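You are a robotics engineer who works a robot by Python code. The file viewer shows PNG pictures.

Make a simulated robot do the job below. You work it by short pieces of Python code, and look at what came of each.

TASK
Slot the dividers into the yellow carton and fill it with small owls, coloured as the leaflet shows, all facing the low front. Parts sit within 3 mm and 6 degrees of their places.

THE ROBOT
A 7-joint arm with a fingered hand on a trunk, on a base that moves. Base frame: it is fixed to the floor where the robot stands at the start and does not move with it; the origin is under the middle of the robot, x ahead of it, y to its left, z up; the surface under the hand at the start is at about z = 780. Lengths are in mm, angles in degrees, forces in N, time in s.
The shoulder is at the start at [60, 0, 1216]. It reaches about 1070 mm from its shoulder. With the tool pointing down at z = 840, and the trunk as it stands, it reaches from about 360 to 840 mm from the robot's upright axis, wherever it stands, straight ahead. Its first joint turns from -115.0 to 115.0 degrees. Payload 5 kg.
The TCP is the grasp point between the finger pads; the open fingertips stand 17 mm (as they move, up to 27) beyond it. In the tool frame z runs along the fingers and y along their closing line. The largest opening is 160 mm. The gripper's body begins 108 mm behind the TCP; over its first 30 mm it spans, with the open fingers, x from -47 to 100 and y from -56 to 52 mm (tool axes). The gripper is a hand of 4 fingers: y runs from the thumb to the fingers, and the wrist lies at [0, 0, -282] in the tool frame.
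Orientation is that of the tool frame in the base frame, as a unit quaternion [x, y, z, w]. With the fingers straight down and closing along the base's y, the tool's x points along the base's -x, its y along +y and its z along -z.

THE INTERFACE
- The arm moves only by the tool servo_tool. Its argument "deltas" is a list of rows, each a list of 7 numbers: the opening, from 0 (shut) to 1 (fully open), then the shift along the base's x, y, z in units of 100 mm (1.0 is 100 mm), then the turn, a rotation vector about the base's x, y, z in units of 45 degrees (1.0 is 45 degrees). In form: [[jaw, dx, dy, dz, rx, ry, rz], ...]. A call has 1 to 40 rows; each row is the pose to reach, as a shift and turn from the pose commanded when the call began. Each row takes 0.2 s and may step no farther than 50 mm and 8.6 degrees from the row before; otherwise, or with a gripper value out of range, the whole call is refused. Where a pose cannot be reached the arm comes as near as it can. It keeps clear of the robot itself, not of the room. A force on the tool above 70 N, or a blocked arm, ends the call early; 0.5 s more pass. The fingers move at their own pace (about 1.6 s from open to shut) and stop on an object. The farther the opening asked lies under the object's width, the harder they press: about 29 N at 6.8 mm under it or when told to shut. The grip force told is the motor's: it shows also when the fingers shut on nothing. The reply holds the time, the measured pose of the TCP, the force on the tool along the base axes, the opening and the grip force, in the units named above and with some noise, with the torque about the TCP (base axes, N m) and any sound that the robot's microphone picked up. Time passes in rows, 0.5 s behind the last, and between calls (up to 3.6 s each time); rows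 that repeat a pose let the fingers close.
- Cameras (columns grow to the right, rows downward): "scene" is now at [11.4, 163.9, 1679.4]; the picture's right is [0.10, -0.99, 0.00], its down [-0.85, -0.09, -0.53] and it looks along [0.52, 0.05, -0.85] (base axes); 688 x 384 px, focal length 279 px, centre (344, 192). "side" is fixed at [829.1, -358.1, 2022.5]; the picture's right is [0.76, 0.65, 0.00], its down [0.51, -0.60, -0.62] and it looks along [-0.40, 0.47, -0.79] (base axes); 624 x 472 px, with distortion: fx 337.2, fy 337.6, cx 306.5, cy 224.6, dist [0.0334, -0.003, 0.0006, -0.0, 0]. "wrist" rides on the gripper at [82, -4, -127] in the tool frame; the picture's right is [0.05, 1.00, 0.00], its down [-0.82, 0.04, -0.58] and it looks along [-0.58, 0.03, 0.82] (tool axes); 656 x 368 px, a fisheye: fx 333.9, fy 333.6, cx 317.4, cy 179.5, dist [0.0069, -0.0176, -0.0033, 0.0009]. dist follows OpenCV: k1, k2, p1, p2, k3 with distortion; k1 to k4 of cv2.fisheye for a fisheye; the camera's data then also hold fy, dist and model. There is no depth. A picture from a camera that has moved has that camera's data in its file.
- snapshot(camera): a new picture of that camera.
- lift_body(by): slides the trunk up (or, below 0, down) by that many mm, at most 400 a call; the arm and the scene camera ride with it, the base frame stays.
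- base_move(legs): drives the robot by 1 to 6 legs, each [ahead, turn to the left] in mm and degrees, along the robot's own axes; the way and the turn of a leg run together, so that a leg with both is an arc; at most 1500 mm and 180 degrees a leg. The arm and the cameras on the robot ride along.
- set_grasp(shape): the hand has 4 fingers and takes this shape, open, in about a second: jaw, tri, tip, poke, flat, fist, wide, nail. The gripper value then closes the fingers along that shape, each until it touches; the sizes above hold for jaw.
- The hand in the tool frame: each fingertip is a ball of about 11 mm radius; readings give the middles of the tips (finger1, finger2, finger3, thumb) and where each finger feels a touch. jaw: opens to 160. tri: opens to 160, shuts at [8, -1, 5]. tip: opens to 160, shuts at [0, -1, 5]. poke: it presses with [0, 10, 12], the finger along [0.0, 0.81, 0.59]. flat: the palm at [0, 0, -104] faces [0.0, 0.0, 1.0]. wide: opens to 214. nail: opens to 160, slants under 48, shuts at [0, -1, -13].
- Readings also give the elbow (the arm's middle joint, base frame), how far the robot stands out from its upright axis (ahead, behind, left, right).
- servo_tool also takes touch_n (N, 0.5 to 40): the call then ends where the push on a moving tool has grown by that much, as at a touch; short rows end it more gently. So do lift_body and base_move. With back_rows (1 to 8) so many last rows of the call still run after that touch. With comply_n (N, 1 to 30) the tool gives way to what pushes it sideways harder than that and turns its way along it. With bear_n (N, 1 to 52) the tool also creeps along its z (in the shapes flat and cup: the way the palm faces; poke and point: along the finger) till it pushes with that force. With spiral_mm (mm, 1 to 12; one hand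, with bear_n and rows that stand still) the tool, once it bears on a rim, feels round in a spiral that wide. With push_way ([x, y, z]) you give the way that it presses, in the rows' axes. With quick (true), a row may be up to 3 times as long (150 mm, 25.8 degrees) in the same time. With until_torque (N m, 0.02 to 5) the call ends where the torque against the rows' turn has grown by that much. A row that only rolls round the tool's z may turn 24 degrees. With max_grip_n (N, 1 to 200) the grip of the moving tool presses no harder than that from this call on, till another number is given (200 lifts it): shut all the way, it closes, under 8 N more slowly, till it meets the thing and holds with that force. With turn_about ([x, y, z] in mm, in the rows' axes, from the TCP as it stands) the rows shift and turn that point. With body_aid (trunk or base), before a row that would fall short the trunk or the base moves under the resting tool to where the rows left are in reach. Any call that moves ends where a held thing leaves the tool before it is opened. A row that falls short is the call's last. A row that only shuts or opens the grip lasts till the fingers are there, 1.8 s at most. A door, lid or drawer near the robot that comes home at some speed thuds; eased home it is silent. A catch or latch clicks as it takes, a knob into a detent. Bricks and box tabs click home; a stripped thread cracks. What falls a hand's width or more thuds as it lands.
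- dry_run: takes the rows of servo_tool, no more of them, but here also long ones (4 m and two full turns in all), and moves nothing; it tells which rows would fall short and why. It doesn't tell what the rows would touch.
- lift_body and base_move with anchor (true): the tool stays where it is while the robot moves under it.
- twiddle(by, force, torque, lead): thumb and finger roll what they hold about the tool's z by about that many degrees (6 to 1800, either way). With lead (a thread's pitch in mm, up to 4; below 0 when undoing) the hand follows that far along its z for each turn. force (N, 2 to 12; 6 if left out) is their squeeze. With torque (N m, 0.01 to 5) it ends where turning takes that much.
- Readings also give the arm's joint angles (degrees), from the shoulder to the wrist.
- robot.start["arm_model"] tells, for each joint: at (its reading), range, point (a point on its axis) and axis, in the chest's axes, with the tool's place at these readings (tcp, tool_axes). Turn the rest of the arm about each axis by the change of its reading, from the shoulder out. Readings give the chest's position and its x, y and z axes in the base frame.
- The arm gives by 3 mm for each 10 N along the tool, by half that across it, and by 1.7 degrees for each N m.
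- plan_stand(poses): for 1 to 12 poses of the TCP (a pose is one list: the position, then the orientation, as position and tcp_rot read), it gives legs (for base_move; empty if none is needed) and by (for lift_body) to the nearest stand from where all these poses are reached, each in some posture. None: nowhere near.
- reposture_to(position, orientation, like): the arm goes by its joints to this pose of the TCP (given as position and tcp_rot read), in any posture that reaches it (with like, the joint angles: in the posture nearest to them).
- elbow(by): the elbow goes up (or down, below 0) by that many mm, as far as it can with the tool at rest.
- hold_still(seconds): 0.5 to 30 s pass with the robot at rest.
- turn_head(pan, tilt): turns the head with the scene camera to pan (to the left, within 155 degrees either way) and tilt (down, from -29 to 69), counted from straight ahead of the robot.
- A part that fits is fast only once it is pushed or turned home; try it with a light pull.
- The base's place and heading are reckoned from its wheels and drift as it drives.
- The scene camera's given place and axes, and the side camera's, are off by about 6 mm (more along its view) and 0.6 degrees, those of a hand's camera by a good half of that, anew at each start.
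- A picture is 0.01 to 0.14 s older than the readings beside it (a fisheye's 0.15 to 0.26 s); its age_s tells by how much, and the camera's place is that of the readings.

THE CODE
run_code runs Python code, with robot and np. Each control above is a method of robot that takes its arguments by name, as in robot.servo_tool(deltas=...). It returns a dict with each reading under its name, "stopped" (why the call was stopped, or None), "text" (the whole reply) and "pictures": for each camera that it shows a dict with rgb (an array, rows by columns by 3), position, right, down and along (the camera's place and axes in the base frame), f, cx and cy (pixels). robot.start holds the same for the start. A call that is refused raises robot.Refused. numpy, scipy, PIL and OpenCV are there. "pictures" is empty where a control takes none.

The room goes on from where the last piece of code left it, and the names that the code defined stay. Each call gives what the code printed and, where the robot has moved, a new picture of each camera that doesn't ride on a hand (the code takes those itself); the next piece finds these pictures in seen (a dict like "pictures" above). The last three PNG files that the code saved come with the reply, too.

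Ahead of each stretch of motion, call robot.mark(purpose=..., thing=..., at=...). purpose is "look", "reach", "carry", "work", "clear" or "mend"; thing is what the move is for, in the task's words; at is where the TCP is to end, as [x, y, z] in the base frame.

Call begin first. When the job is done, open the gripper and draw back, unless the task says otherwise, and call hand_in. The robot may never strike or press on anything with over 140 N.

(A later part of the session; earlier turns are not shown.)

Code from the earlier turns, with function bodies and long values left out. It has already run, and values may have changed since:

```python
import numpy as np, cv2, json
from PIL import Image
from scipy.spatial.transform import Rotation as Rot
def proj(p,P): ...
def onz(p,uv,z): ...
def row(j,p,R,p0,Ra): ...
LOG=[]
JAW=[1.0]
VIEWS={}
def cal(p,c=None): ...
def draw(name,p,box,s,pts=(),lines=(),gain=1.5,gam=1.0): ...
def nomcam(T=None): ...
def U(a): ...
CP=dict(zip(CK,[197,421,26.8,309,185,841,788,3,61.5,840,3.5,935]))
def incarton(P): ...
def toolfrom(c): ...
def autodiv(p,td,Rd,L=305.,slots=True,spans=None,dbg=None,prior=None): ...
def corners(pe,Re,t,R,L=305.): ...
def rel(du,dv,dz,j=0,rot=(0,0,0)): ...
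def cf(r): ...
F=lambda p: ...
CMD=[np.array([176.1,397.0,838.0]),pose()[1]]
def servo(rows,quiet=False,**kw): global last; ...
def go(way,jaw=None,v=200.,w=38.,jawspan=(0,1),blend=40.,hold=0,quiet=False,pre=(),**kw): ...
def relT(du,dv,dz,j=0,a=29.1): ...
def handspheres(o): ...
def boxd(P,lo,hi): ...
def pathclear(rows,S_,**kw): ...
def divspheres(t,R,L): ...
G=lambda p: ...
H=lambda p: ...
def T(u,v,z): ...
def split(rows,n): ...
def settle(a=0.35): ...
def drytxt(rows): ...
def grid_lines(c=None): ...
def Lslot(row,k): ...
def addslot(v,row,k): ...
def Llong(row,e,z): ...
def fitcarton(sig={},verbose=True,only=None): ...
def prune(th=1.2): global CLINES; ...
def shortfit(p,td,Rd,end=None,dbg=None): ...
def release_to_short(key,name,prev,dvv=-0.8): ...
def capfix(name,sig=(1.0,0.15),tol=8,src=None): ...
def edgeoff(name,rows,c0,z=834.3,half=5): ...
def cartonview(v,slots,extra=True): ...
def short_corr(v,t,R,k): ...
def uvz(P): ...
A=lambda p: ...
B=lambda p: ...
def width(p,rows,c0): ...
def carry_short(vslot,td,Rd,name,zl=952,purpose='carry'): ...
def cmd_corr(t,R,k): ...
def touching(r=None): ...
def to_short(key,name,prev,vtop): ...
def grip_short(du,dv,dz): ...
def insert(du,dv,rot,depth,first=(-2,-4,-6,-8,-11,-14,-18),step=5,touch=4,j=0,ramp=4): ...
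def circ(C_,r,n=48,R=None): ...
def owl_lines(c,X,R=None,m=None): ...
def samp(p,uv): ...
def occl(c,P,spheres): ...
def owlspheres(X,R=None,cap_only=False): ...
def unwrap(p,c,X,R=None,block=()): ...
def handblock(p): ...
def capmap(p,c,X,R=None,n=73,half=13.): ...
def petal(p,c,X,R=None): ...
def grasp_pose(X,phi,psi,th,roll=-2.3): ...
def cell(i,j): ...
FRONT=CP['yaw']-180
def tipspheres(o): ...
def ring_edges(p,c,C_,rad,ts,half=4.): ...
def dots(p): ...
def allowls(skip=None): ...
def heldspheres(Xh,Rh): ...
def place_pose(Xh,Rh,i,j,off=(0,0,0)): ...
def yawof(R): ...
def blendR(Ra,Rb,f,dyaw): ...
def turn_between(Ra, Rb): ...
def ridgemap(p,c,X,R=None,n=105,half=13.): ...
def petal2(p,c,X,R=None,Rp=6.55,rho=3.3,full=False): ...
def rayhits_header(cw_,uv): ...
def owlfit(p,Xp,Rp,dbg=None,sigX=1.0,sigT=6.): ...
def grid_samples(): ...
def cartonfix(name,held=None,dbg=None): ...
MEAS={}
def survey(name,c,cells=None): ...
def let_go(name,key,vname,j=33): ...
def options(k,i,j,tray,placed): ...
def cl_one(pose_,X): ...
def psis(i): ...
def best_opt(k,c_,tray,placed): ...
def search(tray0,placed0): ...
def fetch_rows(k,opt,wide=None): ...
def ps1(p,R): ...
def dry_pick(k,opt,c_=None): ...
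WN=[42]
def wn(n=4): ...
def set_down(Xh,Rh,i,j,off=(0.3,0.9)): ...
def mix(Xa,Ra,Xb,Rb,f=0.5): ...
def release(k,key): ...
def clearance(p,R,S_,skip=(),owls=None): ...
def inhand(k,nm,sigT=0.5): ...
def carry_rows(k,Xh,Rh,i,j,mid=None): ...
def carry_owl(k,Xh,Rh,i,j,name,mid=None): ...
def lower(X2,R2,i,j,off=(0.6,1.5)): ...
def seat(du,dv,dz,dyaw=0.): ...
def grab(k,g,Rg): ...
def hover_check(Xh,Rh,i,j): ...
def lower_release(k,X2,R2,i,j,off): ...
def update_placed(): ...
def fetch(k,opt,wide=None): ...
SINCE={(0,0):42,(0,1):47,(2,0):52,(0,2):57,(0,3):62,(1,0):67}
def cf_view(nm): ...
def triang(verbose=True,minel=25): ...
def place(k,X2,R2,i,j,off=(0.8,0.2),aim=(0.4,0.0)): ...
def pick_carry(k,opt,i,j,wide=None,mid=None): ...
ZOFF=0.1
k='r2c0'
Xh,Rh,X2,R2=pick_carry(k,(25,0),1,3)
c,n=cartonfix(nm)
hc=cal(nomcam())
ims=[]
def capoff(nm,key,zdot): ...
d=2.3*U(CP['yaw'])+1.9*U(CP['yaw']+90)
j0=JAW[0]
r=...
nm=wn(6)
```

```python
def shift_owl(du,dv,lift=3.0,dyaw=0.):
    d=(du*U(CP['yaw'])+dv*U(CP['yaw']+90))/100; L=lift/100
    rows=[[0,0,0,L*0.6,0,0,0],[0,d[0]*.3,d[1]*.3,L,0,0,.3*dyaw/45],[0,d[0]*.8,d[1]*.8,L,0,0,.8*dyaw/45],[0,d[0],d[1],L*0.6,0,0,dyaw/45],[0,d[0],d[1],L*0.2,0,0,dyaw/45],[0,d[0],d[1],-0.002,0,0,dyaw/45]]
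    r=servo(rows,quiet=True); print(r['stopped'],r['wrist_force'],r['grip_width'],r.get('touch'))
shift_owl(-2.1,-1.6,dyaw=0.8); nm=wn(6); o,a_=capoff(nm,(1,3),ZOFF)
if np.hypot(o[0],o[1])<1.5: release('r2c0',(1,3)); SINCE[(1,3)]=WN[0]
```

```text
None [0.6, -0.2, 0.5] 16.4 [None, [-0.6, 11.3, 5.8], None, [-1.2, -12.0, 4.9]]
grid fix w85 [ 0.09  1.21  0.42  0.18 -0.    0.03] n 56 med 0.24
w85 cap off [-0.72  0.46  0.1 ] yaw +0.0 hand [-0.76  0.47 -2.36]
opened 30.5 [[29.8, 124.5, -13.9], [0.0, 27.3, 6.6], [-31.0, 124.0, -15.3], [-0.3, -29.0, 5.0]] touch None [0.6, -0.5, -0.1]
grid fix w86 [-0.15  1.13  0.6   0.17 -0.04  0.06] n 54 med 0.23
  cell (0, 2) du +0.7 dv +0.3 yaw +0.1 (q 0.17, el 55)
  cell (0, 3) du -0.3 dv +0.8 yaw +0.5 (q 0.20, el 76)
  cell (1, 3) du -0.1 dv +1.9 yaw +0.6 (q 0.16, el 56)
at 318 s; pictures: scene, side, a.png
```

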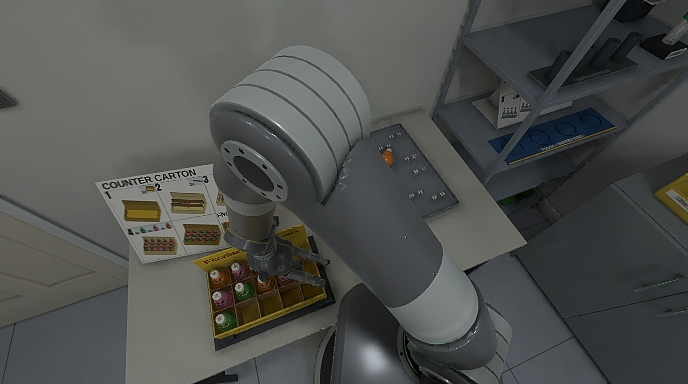

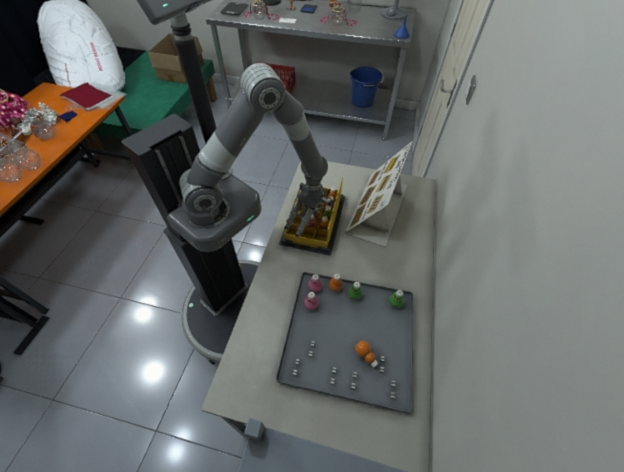

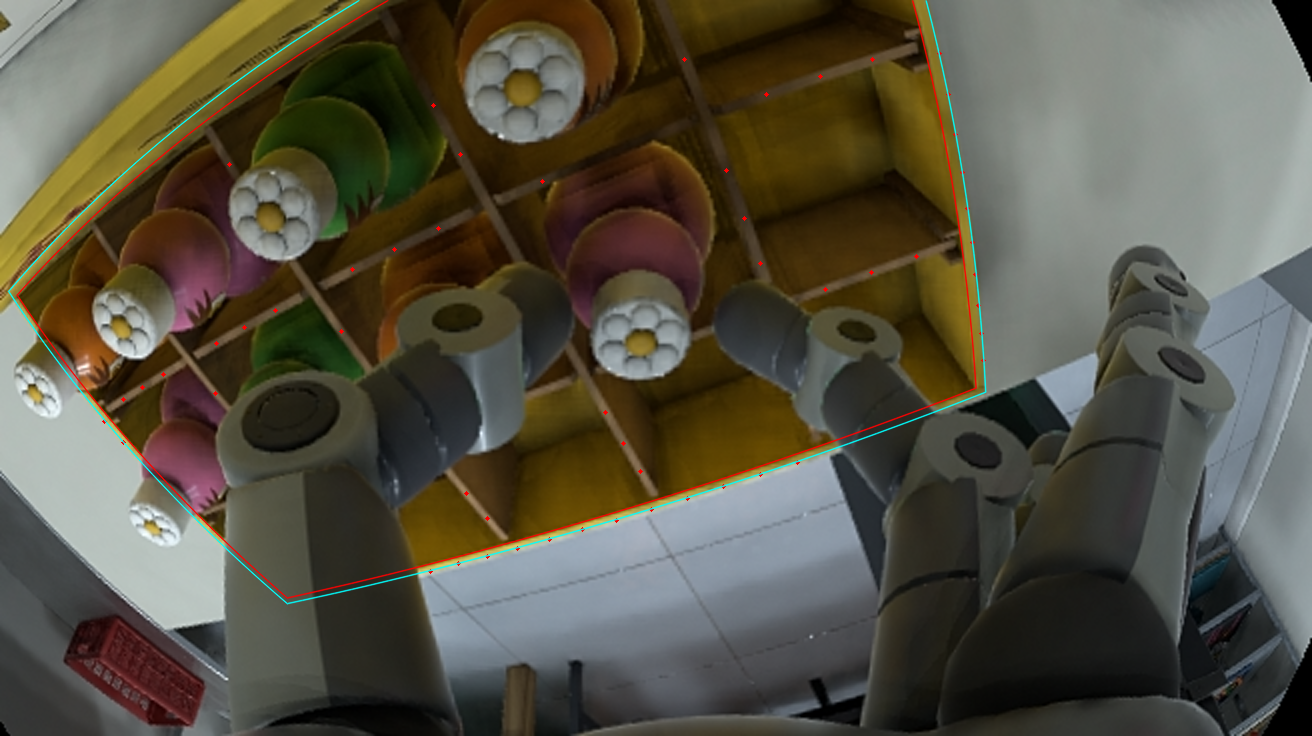

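```python
def grab(k,g,Rg):
    r=go([(g,Rg)],v=50,touch_n=3,quiet=True); assert not r['stopped'] and not touching(r),r['text']
    e=np.array(r['position'])-g; print('down',e,r['wrist_force']); assert np.linalg.norm(e)<2.8
    r=servo([[0]*7]*2,quiet=True,max_grip_n=12); print('grip',r['grip_width'],r['finger_force'],'touch',r.get('touch'),r['wrist_force'])
    assert 14<r['grip_width']<24 and touching(r)
    Xh,Rh=inhand(k,wn(6)); grab.im=owlfit.im
    assert abs(owlfit.info['dyaw'])<8 and np.linalg.norm(owlfit.info['moved'])<3
    return Xh,Rh
def place(k,X2,R2,i,j,off=(0.8,0.2)):
    pf,Rf=place_pose(X2,R2,i,j,(off[0],off[1],0)); p0,Ra=CMD[0].copy(),CMD[1]; H=p0[2]-pf[2]
    ty=Rf.apply([0,1.,0]); aim=0.5*np.array([ty@U(CP['yaw']),ty@U(CP['yaw']+90)])
    print('correction',incarton(pf)[0]-incarton(p0)[0],(Rf*Ra.inv()).as_rotvec(degrees=True))
    hs=list(np.arange(H-3,6,-5.))+[4.5,3.,3.]; rows=[]
    for n,h in enumerate(hs):
        f=min(1,(n+1)/4); q=p0+(pf-p0)*f; q[2]=pf[2]+h
        rows.append(row(0,q,Rot.from_rotvec((Rf*Ra.inv()).as_rotvec()*f)*Ra,p0,Ra))
    a=pathclear(rows,tipspheres(20),owls=allowls()); print(a); assert a['header'][0]>3 and a['owl'][0]>1
    r=servo(rows,touch_n=2.0,quiet=True,max_grip_n=5); assert not r['stopped']
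    nm=wn(6); p=VIEWS[nm]; c,n=cartonfix(nm,held=CMD[0]+CMD[1].apply(X2),dbg='a.png'); pe,Re=toolfrom(c)
    Xe=pe+Re.apply(X2); d=dots(p); e=np.linalg.norm(d[:,:2]-proj(c,Xe)[0],axis=1); assert e.min()<6,e.min()
    Xv=onz(c,d[e.argmin(),:2],Xe[2])[0]; o=incarton(Xv)[0]-incarton(cell(i,j))[0]; a_,q=petal2(p,c,Xv,Rot.from_euler('z',FRONT,degrees=True),6.3,3.2)
    print('before seating: off',o,'yaw %+.1f'%a_,'cap moved in hand px %.1f'%e.min(),'force',r['wrist_force'],r['finger_force'])
    Image.fromarray(np.hstack([draw(None,VIEWS[v],(260,60,380,200),4,lines=owl_lines(hc,X2,R2),gain=2.0) for v in('w%d'%(WN[0]-1),nm)])).save('b.png')
    assert np.hypot(o[0],o[1])<3.5 and 1<o[2]<6.5 and abs(a_)<5
    seat(aim[0]-o[0],aim[1]-o[1],-(o[2]+0.5),-0.6*a_ if abs(a_)>1.2 else 0)
    release(k,(i,j)); SINCE[(i,j)]=WN[0]
k='r1c0'; Xh,Rh,X2,R2=pick_carry(k,(12,10),0,4)
```

```text
14 turn 60 {'header': (50.1, 1.0), 'walls': (32.0, 0.0), 'leaflet': (48.9, 2.0), 'owl': (7.8, 0.0), 'room': (349.0, 13.0)} own (3.7, 0.0) every row is in reach
w87 caps ['r0c0', 'r1c0'] seen-read [ 0.97 -0.01 -1.08] read-cmd [-0.07 -0.7   1.66] grip 30.5 [-0.2, 0.3, -0.7]
petals (-0.05491007946792337, 0.1273238740637379)
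down [1.2  0.99 1.05] [0.1, 0.2, 0.4]
grip 19.0 12.0 touch [None, [0.2, 10.7, 4.8], None, [0.1, -10.5, 3.6]] [-0.2, 0.0, 0.5]
w88 caps ['r0c0'] seen-cmd [1.82 0.66 0.74] [ 0.12 -0.08  0.15]
owl in hand: dot [-0.74  0.32 -1.9 ] moved [-0.54  1.53  0.01] tilt [-0.31  1.  ] yaw +1.1 (q 0.17) edges 36 med 0.28
13 turn -47 {'header': (12.8, 13.0), 'walls': (83.1, 13.0), 'leaflet': (41.4, 13.0), 'owl': (31.5, 0.0), 'room': (349.4, 0.0)} {'header': (5.9, 13.0), 'walls': (16.8, 11.7), 'leaflet': (70.4, 13.0), 'owl': (16.7, 5.7), 'room': (421.9, 3.0)} every row is in reach
stopped: None | ypr [-165.72, 9.02, 2.75] | {'clock': 328.2, 'position': [306.6, 336.3, 940.0], 'wrist_force': [0.1, -0.4, -0.3], 'torque': [-0.01, -0.01, 0.0], 'grip_width': 19.0, 'finger_force': 11.8, 'fingertips': [[29.7, 95.5, 4.9], [-0.8, 18.7, 6.4], [-29.8, 96.9, 4.1], [-0.5, -21.5, 4.0]]}
    ['touch: [-, [0.9, 10.7, 5.7], -, [-0.9, -11.1, 4.4]]']
   read-cmd [-0.66 -1.27 -2.  ] [0.01 0.22 0.48]
owl in hand: dot [-0.59  0.46 -1.81] moved [0.15 0.13 0.09] tilt [-0.32 -0.44] yaw -0.4 (q 0.13) edges 16 med 0.33
grid fix w89 [-0.57  1.84  2.4  -0.01  0.02  0.15] n 41 med 0.18
w89 seen-read (u,v,z) [-2.46  0.42 -0.83] read-cmd [-1.16 -0.84 -2.  ]
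  cell (0, 1) du -0.9 dv +0.7 yaw -1.3 (q 0.11, el 44)
  cell (0, 2) du +1.0 dv +0.4 yaw +0.2 (q 0.13, el 54)
  cell (0, 3) du +0.2 dv +0.9 yaw +0.8 (q 0.15, el 66)
at 328 s; pictures: scene, side, b.png, a.png
```

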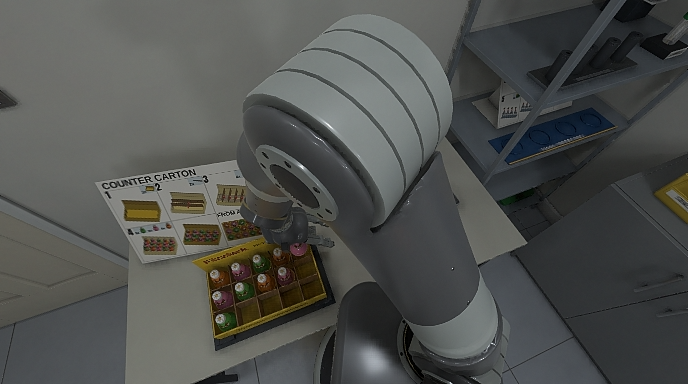

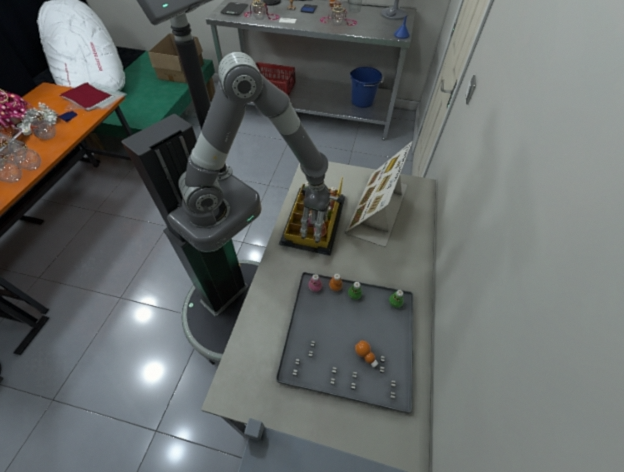

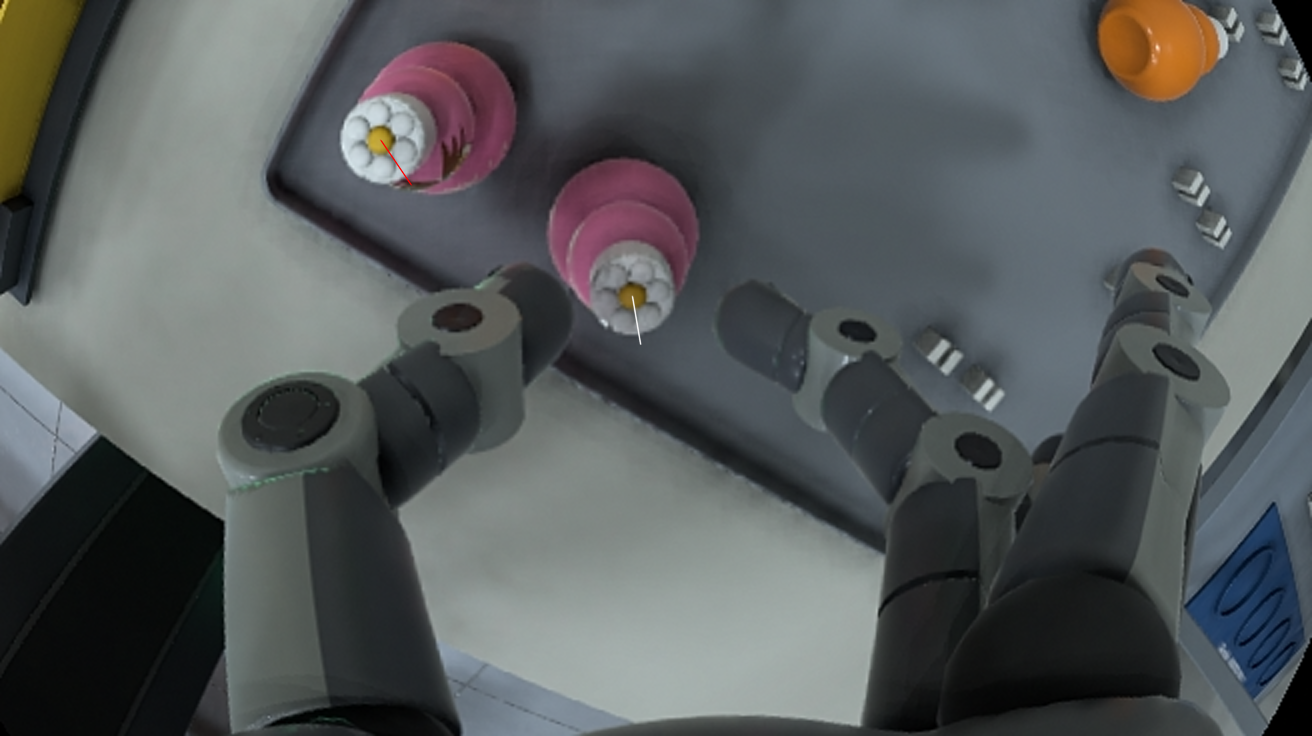

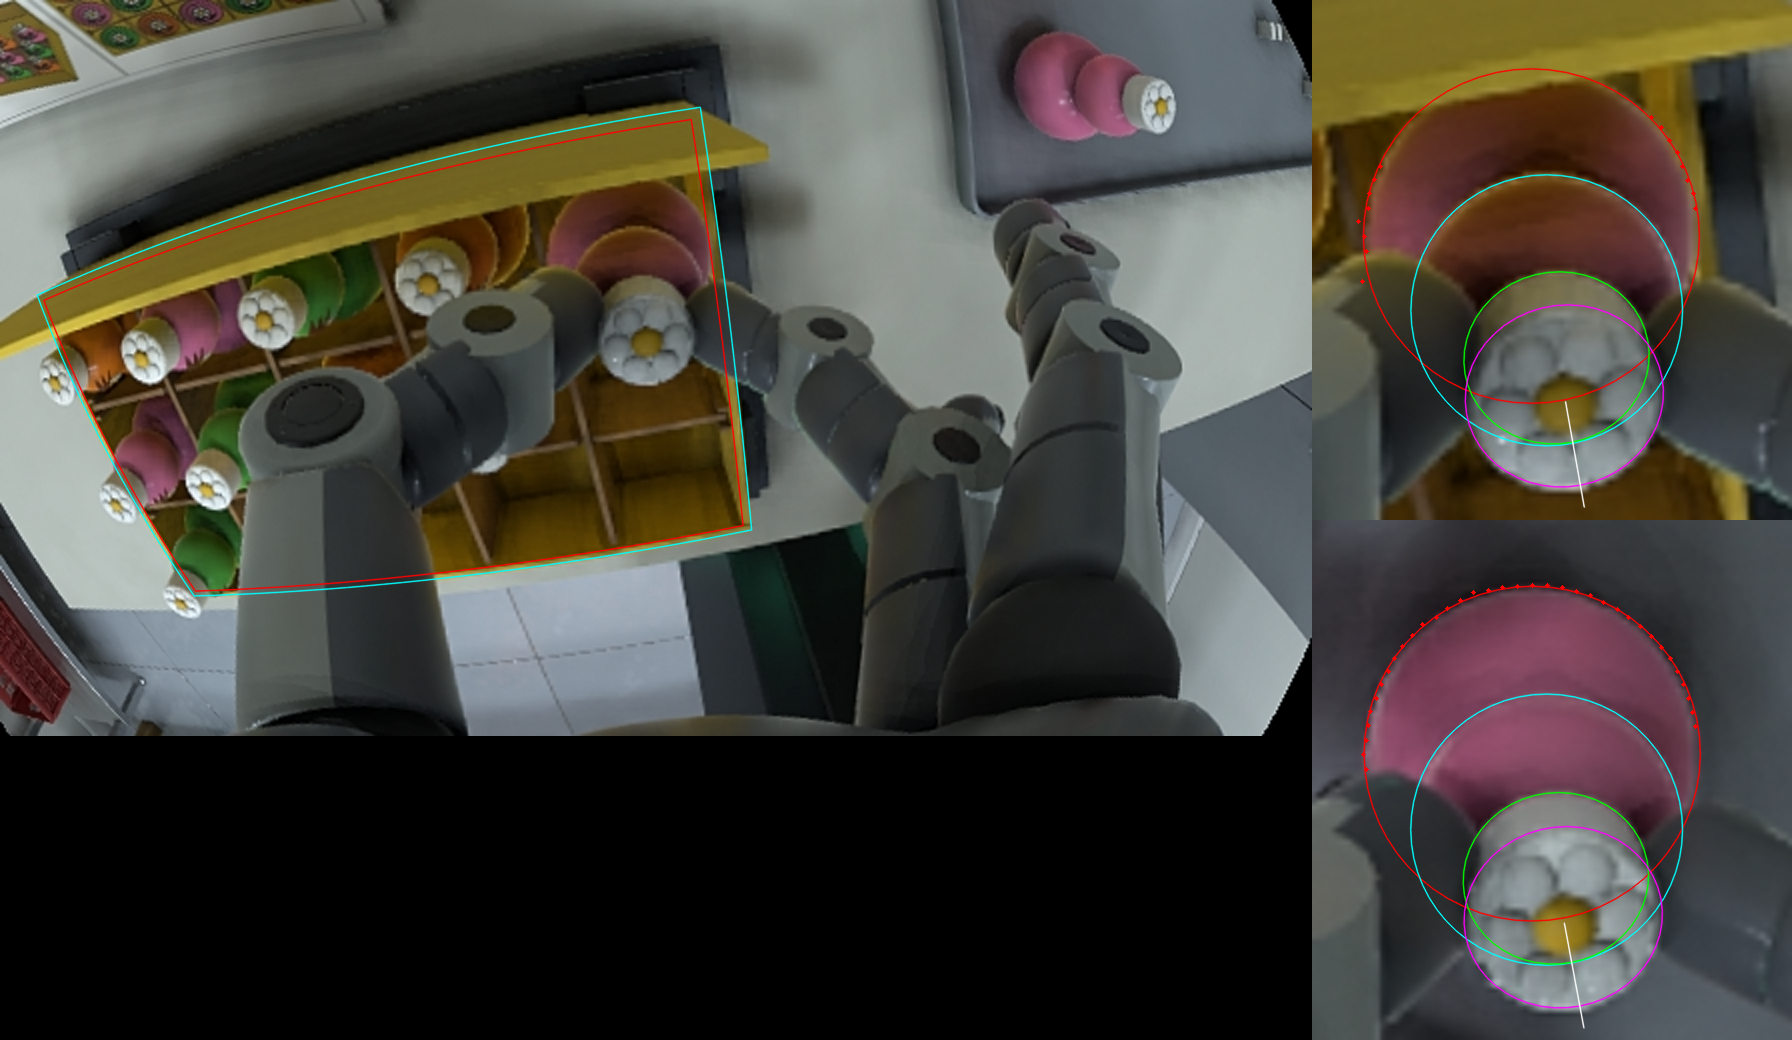

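```python
Xm,Rm=mix(Xh,Rh,X2,R2,0.5); place(k,X2,Rm,0,4,(1.6,0.0))
```

```text
correction [  4.48   0.17 -59.93] [-0.04 -0.27  0.22]
{'header': (7.0, 10.7), 'walls': (27.0, 14.0), 'leaflet': (23.4, 14.0), 'owl': (12.4, 14.0), 'room': (381.0, 4.0)}
grid fix w90 [-0.23  1.47 -0.29  0.03 -0.08  0.06] n 38 med 0.25
before seating: off [ 0.21 -0.97  3.46] yaw -0.0 cap moved in hand px 1.3 force [0.3, -0.6, 0.7] 4.8
seated: force [0.3, 0.0, -0.1] None grip 19.0
opened 32.2 [[29.6, 123.7, -13.6], [0.5, 27.4, 7.0], [-30.4, 123.2, -13.7], [1.3, -29.1, 4.6]] touch None [-0.1, 0.2, 0.1]
grid fix w91 [-0.65  2.16  1.48  0.08  0.05  0.12] n 39 med 0.21
  cell (0, 2) du +0.9 dv +0.4 yaw -0.2 (q 0.14, el 45)
  cell (1, 3) du +0.2 dv +1.9 yaw +0.6 (q 0.13, el 44)
  cell (0, 4) du +0.8 dv +2.2 yaw +0.5 (q 0.10, el 65)
at 334 s; pictures: scene, side, b.png, a.png
```

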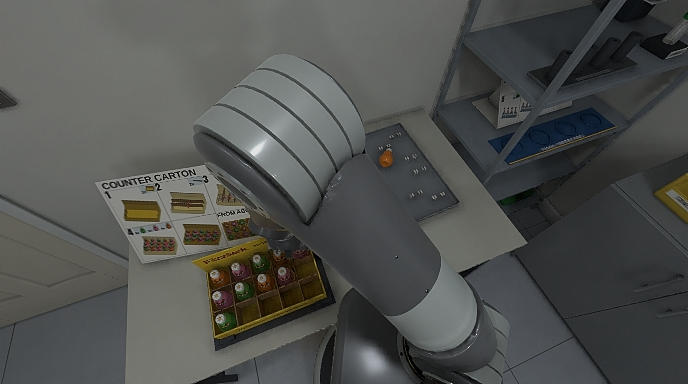

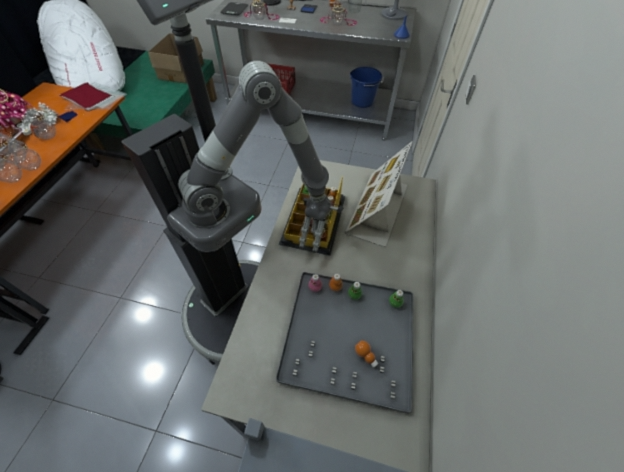

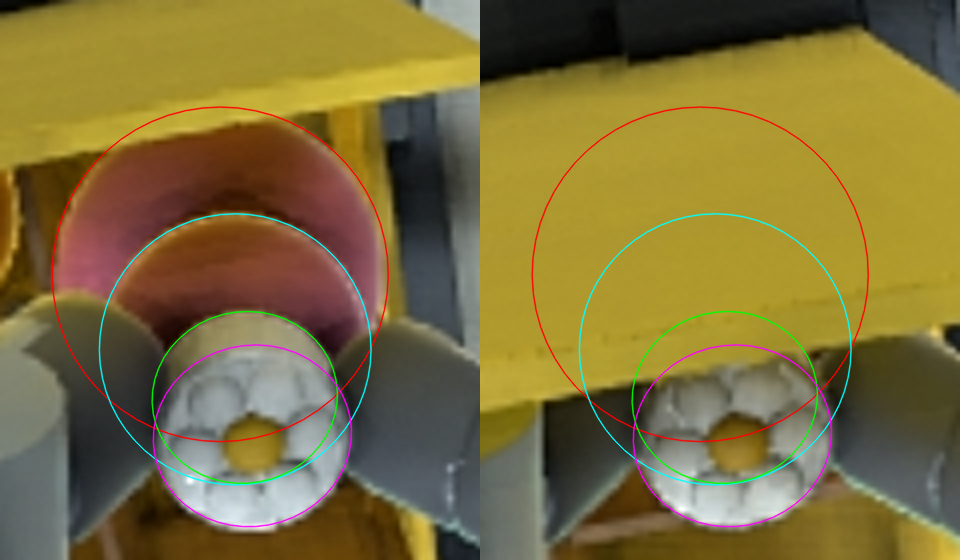

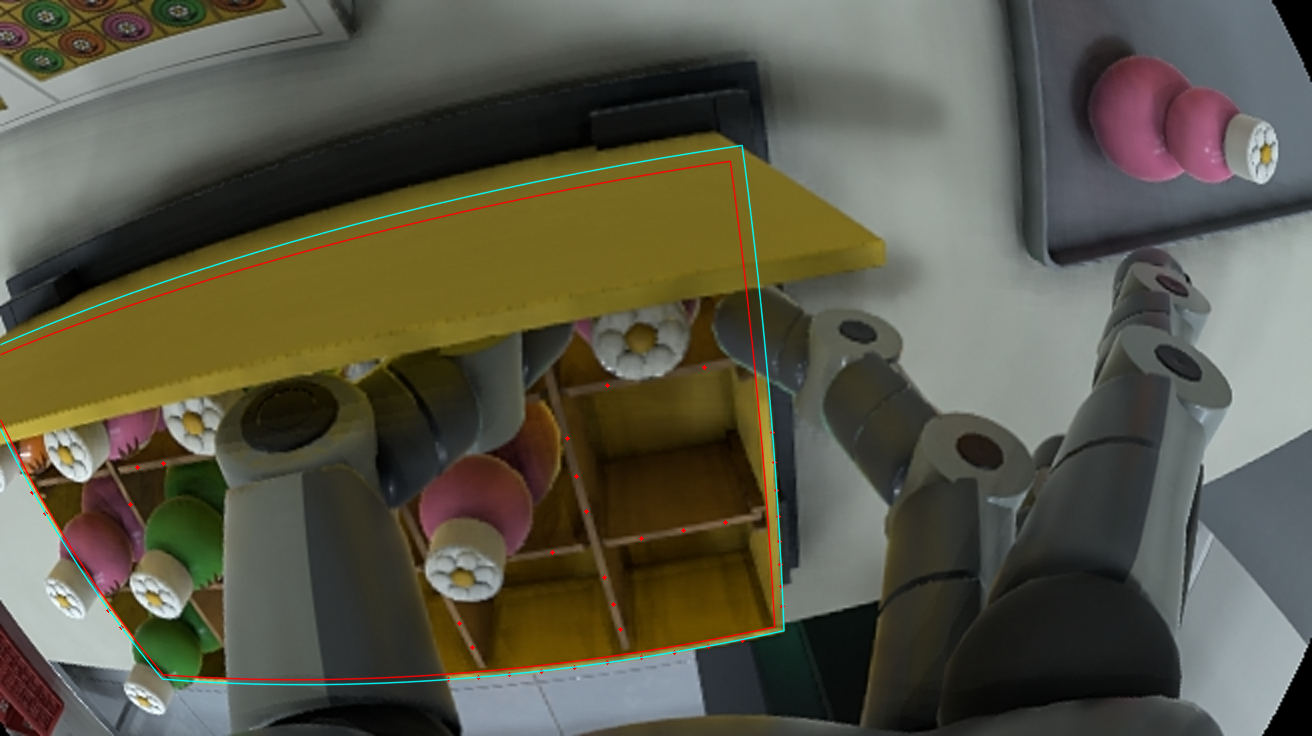

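```python
for nm in ['w90','w91']:
    c,n,d=cf_view(nm); pe,Re=toolfrom(c); print(nm,'read',incarton(VIEWS[nm]['tcp'])[0],'seen',incarton(pe)[0],d[np.linalg.norm(d[:,:2]-[323,171],axis=1).argmin(),:2])
robot.mark(purpose='mend',thing='pink owl',at=list(CMD[0]))
d=-1.5*CMD[1].apply([0,1.,0]); j0=JAW[0]
r=servo([[j0,d[0]/100,d[1]/100,0.003,0,0,0]]+[[0,d[0]/100,d[1]/100,0.003,0,0,0]]*2,max_grip_n=5,quiet=True)
print(r['stopped'],r['grip_width'],r['finger_force'],r.get('touch'),r['wrist_force'])
nm=wn(6); o,a_=capoff(nm,(0,4),ZOFF)
```

```text
w90 read [  64.26 -124.68  884.9 ] seen [  63.06 -124.05  885.53] [324.28 170.25]
w91 read [  64.57 -123.39  882.1 ] seen [  62.13 -122.66  881.46] [319.96 168.51]
None 17.3 5.6 [None, [-0.2, 9.2, 5.4], None, [-0.5, -12.6, 5.6]] [0.3, 0.1, 0.8]
grid fix w92 [-0.93  1.32  0.66  0.07  0.02  0.06] n 37 med 0.24
w92 cap off [0.98 3.47 0.1 ] yaw -0.8 hand [ 1.07  2.86 -2.66]
at 336 s; pictures: scene, side
```

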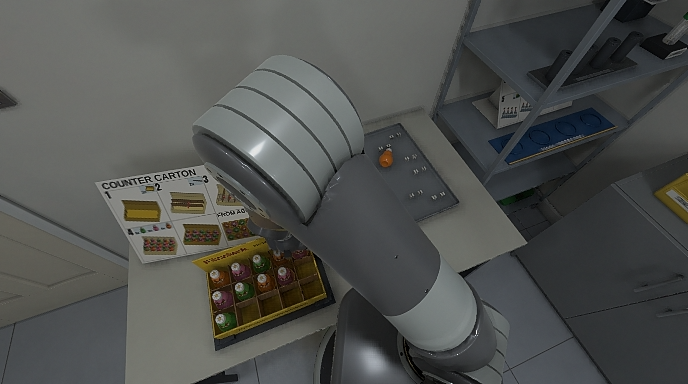

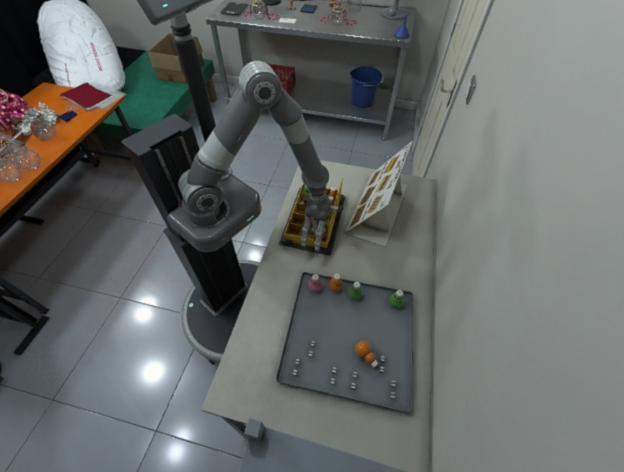

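```python
shift_owl(-0.8,-2.9); nm=wn(6); o,a_=capoff(nm,(0,4),ZOFF)
if abs(o[0])<1.5 and -1.2<o[1]<1.6: release('r1c0',(0,4)); SINCE[(0,4)]=WN[0]
```

```text
None [1.7, 0.4, 1.9] 17.3 [None, [0.3, 10.0, 6.1], None, [0.4, -12.4, 4.5]]
grid fix w93 [-0.5   1.42  0.25  0.03 -0.06  0.06] n 38 med 0.26
w93 cap off [ 0.12 -0.59  0.1 ] yaw -0.7 hand [ 0.18 -1.13 -2.62]
opened 31.0 [[29.9, 123.7, -14.4], [-0.2, 27.0, 7.0], [-30.3, 125.6, -15.5], [0.0, -28.8, 5.3]] touch None [0.0, 0.1, -0.7]
grid fix w94 [-0.89  1.04  0.66  0.03 -0.01  0.11] n 39 med 0.24
  cell (0, 2) du +1.0 dv +0.1 yaw +0.3 (q 0.10, el 44)
  cell (1, 3) du +0.2 dv +1.7 yaw -0.6 (q 0.13, el 44)
  cell (0, 4) du +0.1 dv -2.3 yaw +0.0 (q 0.15, el 65)
at 339 s; pictures: scene, side, a.png
```

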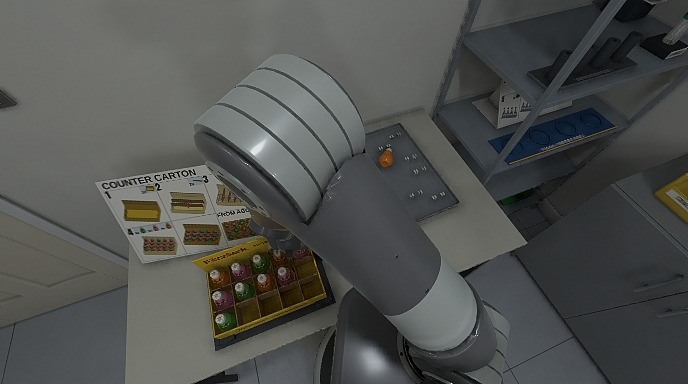

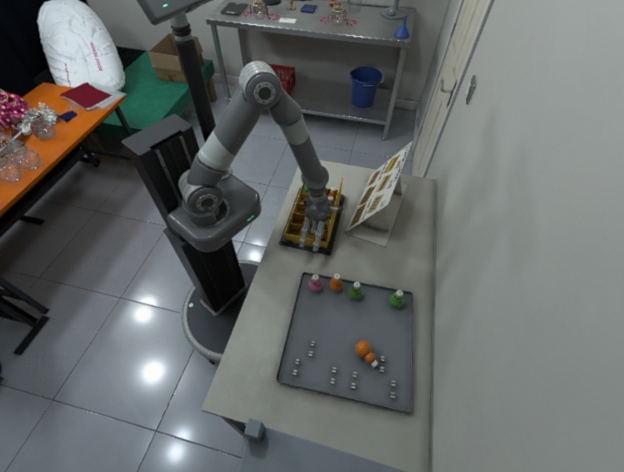

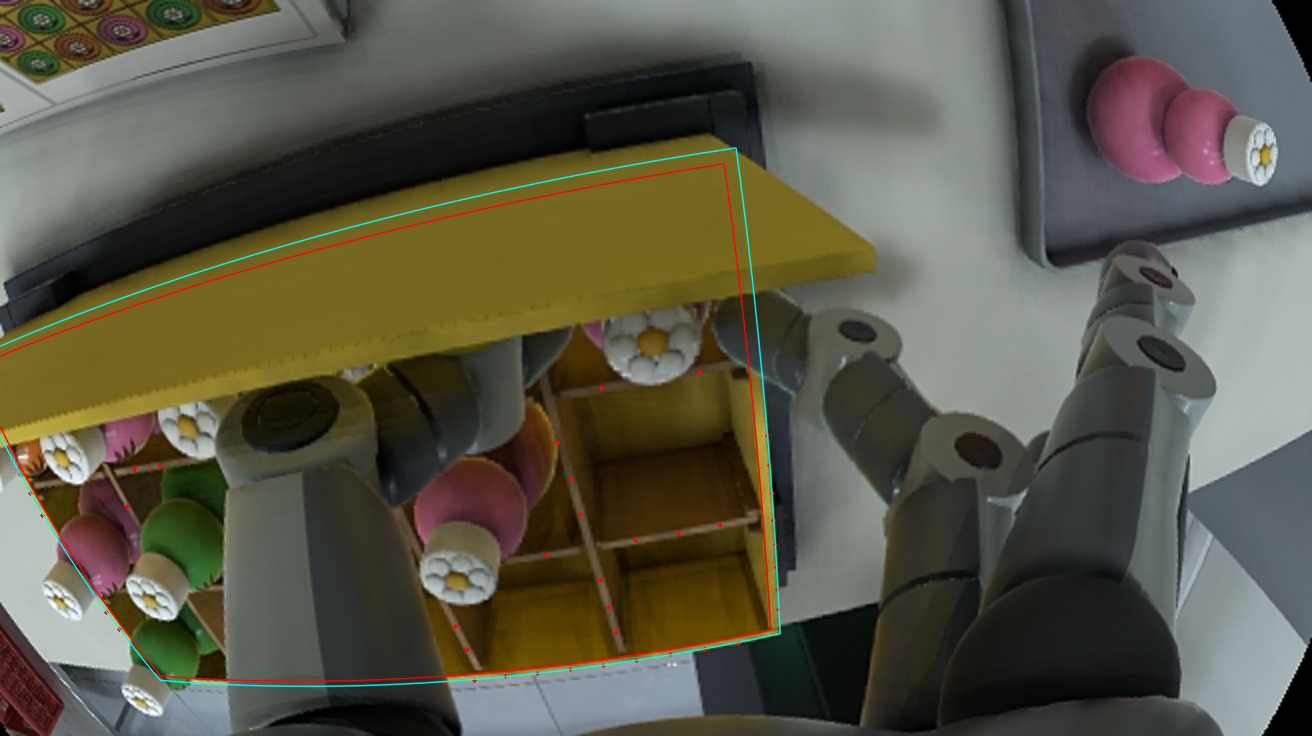

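```python
k='r0c2'; Xh,Rh,X2,R2=pick_carry(k,(25,0),1,4)
```

```text
14 turn 51 {'header': (7.5, 0.0), 'walls': (22.4, 0.0), 'leaflet': (24.6, 0.0), 'owl': (6.5, 0.0), 'room': (179.6, 12.7)} own (2.5, 0.0) every row is in reach
w95 caps ['r0c2'] seen-read [ 0.58 -0.49 -0.11] read-cmd [0.54 0.05 1.31] grip 31.4 [0.2, -0.2, 0.6]
petals (1.1923732492200187, 0.1094991882906774)
down [ 1.54 -0.02 -1.  ] [1.0, -0.3, -0.3]
grip 17.8 11.9 touch [None, [0.9, 11.3, 5.7], None, [-0.8, -11.4, 4.1]] [1.0, 0.1, -0.2]
w96 caps [] seen-cmd [ 1.52 -0.54 -1.25] [ 0.07 -0.11  0.07]
owl in hand: dot [-0.01  0.64 -3.49] moved [0.17 2.12 0.18] tilt [-0.88  0.39] yaw +2.6 (q 0.14) edges 35 med 0.48
15 turn -66 {'header': (63.7, 15.0), 'walls': (81.7, 15.0), 'leaflet': (77.4, 15.0), 'owl': (37.9, 0.0), 'room': (179.9, 0.0)} {'header': (60.4, 10.0), 'walls': (18.4, 14.7), 'leaflet': (127.1, 15.0), 'owl': (19.4, 6.0), 'room': (262.0, 3.0)} every row is in reach
stopped: None | ypr [179.2, 0.14, 3.32] | {'clock': 349.0, 'position': [252.2, 309.5, 941.1], 'wrist_force': [0.6, -1.1, -0.7], 'torque': [0.0, 0.0, 0.03], 'grip_width': 17.1, 'finger_force': 11.8, 'fingertips': [[29.7, 96.4, 3.8], [-0.2, 19.0, 6.7], [-29.4, 100.0, 3.5], [0.1, -21.2, 4.5]]}
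    ['touch: [-, [1.4, 11.3, 5.5], -, [0.0, -11.1, 4.0]]']
   read-cmd [-1.41 -1.58  0.85] [ 0.01 -0.    0.12]
owl in hand: dot [ 0.07  0.81 -3.28] moved [0.08 0.17 0.21] tilt [0.29 0.39] yaw +0.1 (q 0.16) edges 38 med 0.19
grid fix w97 [-0.63  0.27  0.89 -0.01 -0.06  0.02] n 45 med 0.11
w97 seen-read (u,v,z) [-0.17  0.84 -0.73] read-cmd [-1.97 -0.78  0.85]
  cell (0, 2) du +0.8 dv +0.1 yaw +0.4 (q 0.16, el 50)
  cell (0, 3) du -0.2 dv +0.5 yaw +0.2 (q 0.19, el 64)
at 349 s; pictures: scene, side, b.png, a.png
```

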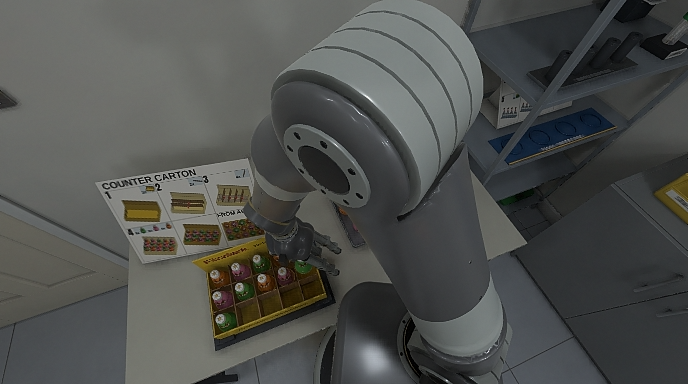

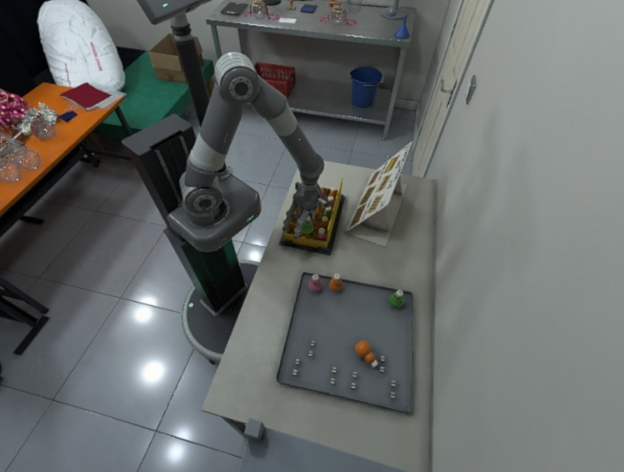

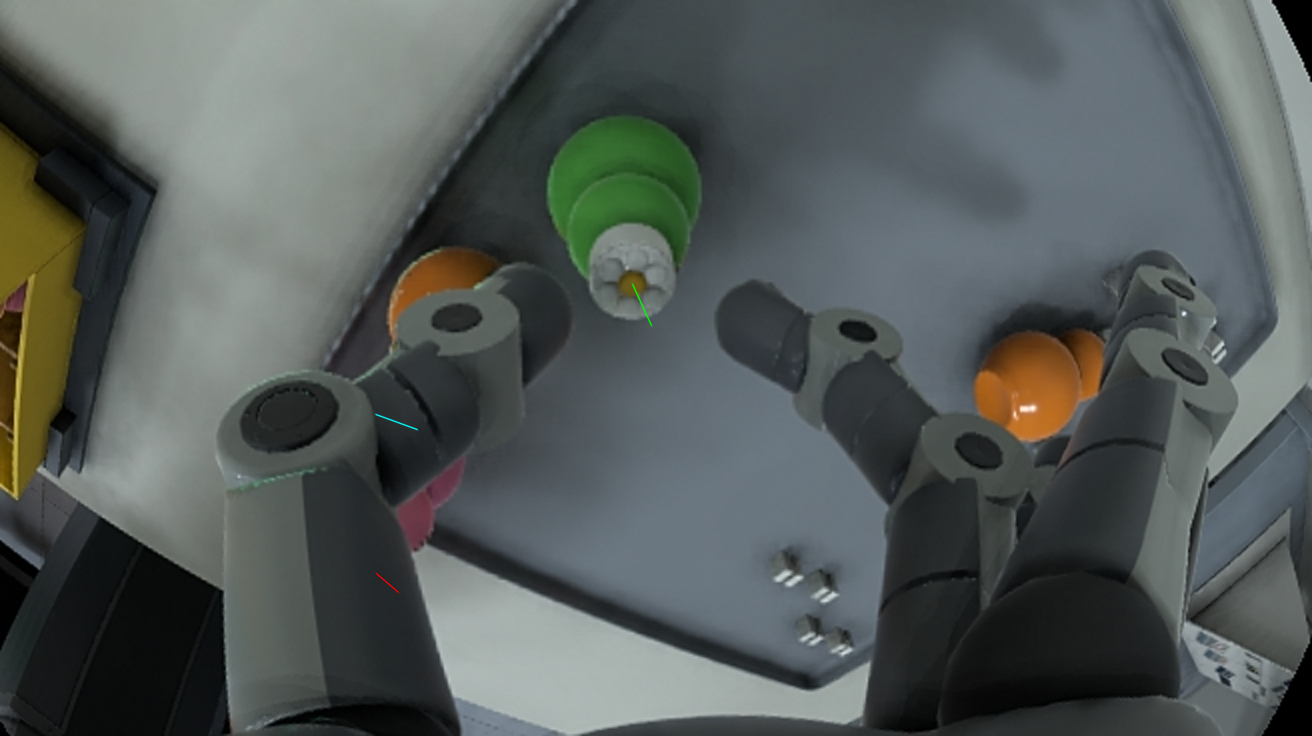

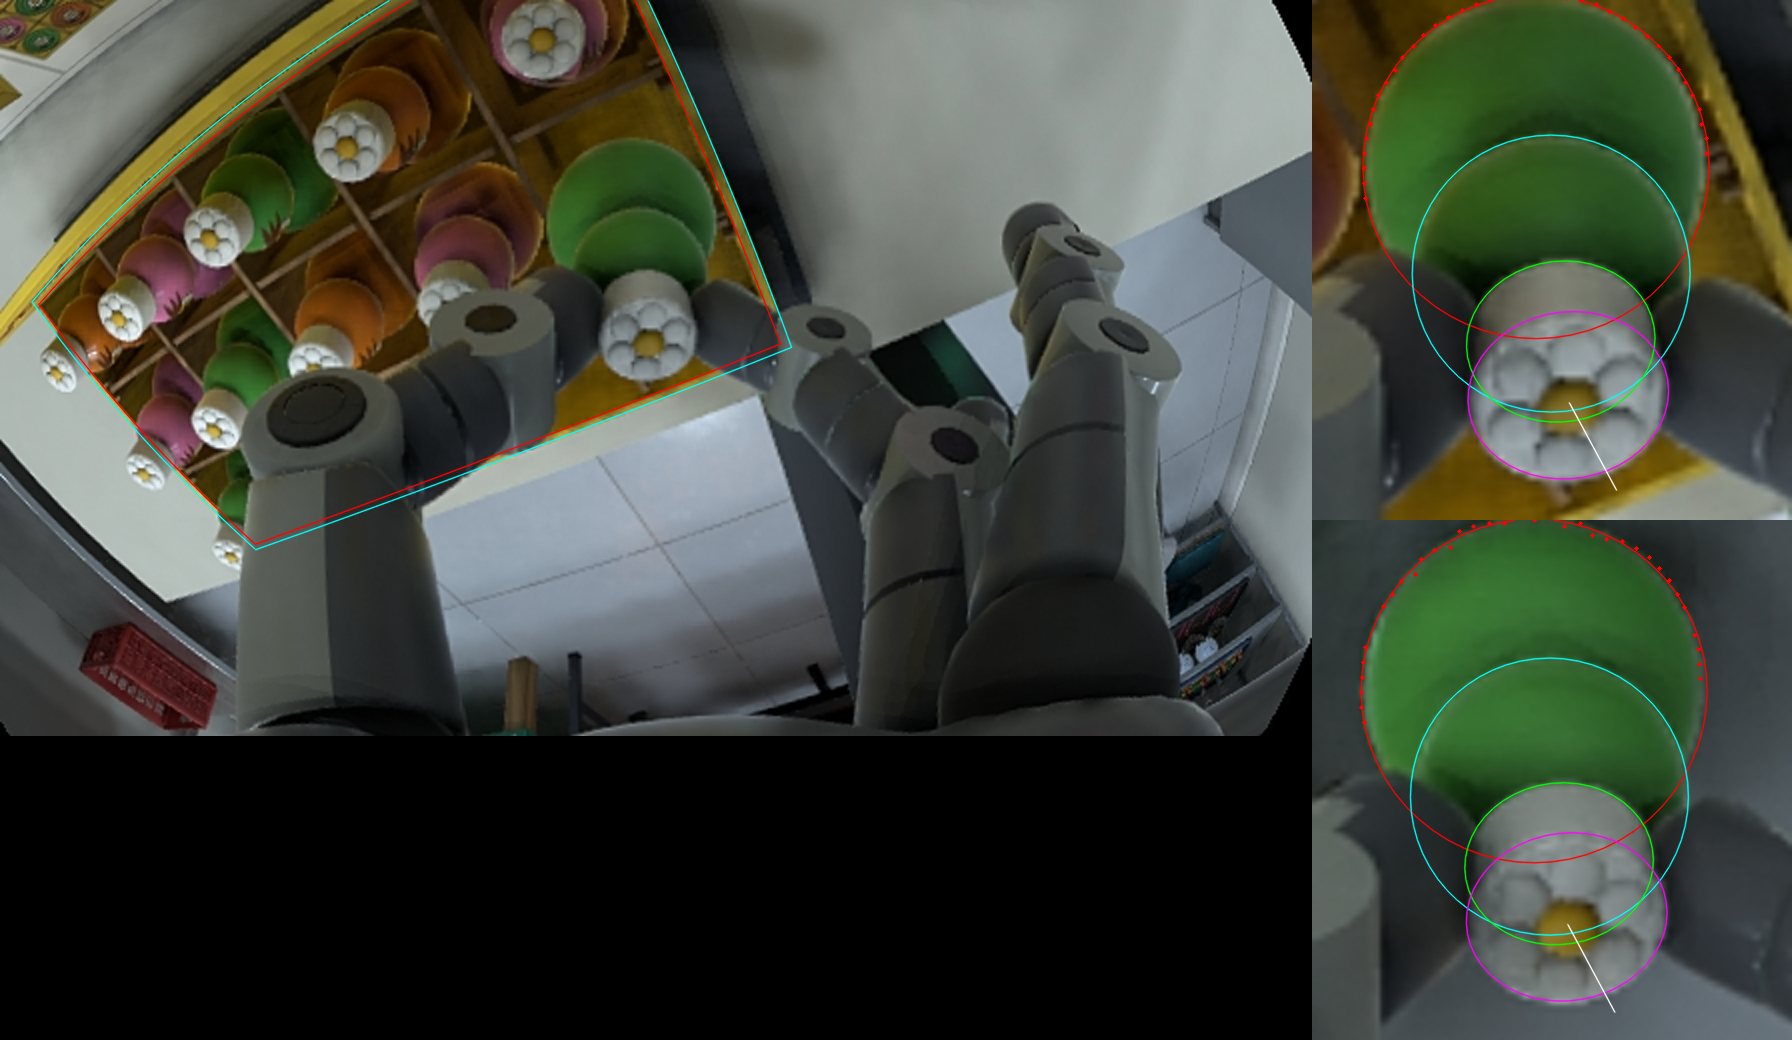

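```python
def place(k,X2,R2,i,j,off=(0.8,0.2)):
    pf,Rf=place_pose(X2,R2,i,j,(off[0],off[1],0)); p0,Ra=CMD[0].copy(),CMD[1]; H=p0[2]-pf[2]
    ty=Rf.apply([0,1.,0]); aim=0.4*np.array([ty@U(CP['yaw']),ty@U(CP['yaw']+90)])
    print('correction',incarton(pf)[0]-incarton(p0)[0],(Rf*Ra.inv()).as_rotvec(degrees=True))
    hs=list(np.arange(H-3,6,-5.))+[4.5,3.,3.]; rows=[]
    for n,h in enumerate(hs):
        f=min(1,(n+1)/4); q=p0+(pf-p0)*f; q[2]=pf[2]+h
        rows.append(row(0,q,Rot.from_rotvec((Rf*Ra.inv()).as_rotvec()*f)*Ra,p0,Ra))
    a=pathclear(rows,tipspheres(20),owls=allowls()); print(a); assert a['header'][0]>3 and a['owl'][0]>1
    r=servo(rows,touch_n=2.0,quiet=True,max_grip_n=5); assert not r['stopped']
    nm=wn(6); p=VIEWS[nm]; c,n=cartonfix(nm,held=CMD[0]+CMD[1].apply(X2),dbg='a.png'); pe,Re=toolfrom(c)
    Xe=pe+Re.apply(X2); d=dots(p); e=np.linalg.norm(d[:,:2]-proj(c,Xe)[0],axis=1); assert e.min()<6,e.min()
    Xv=onz(c,d[e.argmin(),:2],Xe[2])[0]; o=incarton(Xv)[0]-incarton(cell(i,j))[0]; a_,q=petal2(p,c,Xv,Rot.from_euler('z',FRONT,degrees=True),6.3,3.2)
    rc=incarton(np.array(r['position']))[0]-incarton(CMD[0])[0]
    print('before seating: off',o,'read-cmd',rc,'yaw %+.1f'%a_,'cap moved in hand px %.1f'%e.min(),'force',r['wrist_force'],r['finger_force'])
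    Image.fromarray(np.hstack([draw(None,VIEWS[v],(260,60,380,200),4,lines=owl_lines(hc,X2,R2),gain=2.0) for v in('w%d'%(WN[0]-1),nm)])).save('b.png')
    assert np.hypot(o[0],o[1])<3.5 and 0.5<o[2]<6.5 and abs(a_)<5
    s=o-0.5*rc
    seat(0.8*(aim[0]-s[0]),0.8*(aim[1]-s[1]),-(s[2]+0.5),-0.6*a_ if abs(a_)>1.2 else 0)
    nm=wn(6); o2,a2=capoff(nm,(i,j),ZOFF)
    release(k,(i,j)); SINCE[(i,j)]=WN[0]
place(k,X2,R2,1,4,(0.8,-0.5))
```

```text
correction [  0.79  -0.28 -59.8 ] [ 0.09  0.48 -0.14]
{'header': (48.2, 14.0), 'walls': (26.1, 14.0), 'leaflet': (73.1, 5.3), 'owl': (17.0, 13.0), 'room': (427.2, 4.0)}
grid fix w98 [ 0.21  0.68  0.56  0.04 -0.03  0.03] n 49 med 0.23
before seating: off [ 0.97 -0.56  2.64] read-cmd [ 0.33  0.08 -0.15] yaw -0.2 cap moved in hand px 0.9 force [-0.2, 0.5, -1.5] 4.9
seated: force [-0.1, 0.7, -0.4] None grip 17.2
grid fix w99 [-0.08 -0.05  1.36  0.11 -0.1   0.07] n 47 med 0.18
w99 cap off [ 0.27 -0.5   0.1 ] yaw -0.3 hand [-0.3   0.18 -3.69]
opened 32.2 [[30.3, 124.9, -15.3], [0.4, 27.1, 5.9], [-29.9, 125.7, -14.9], [0.4, -29.0, 4.9]] touch None [0.4, -1.1, -0.2]
grid fix w100 [-0.35 -0.01  1.38  0.11 -0.06  0.05] n 48 med 0.24
  cell (0, 3) du -0.1 dv +0.5 yaw -0.0 (q 0.17, el 54)
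  cell (0, 4) du -0.4 dv -2.2 yaw -0.5 (q 0.17, el 75)
  cell (1, 4) du +0.5 dv -0.4 yaw +0.1 (q 0.15, el 55)
at 355 s; pictures: scene, side, b.png, a.png
```

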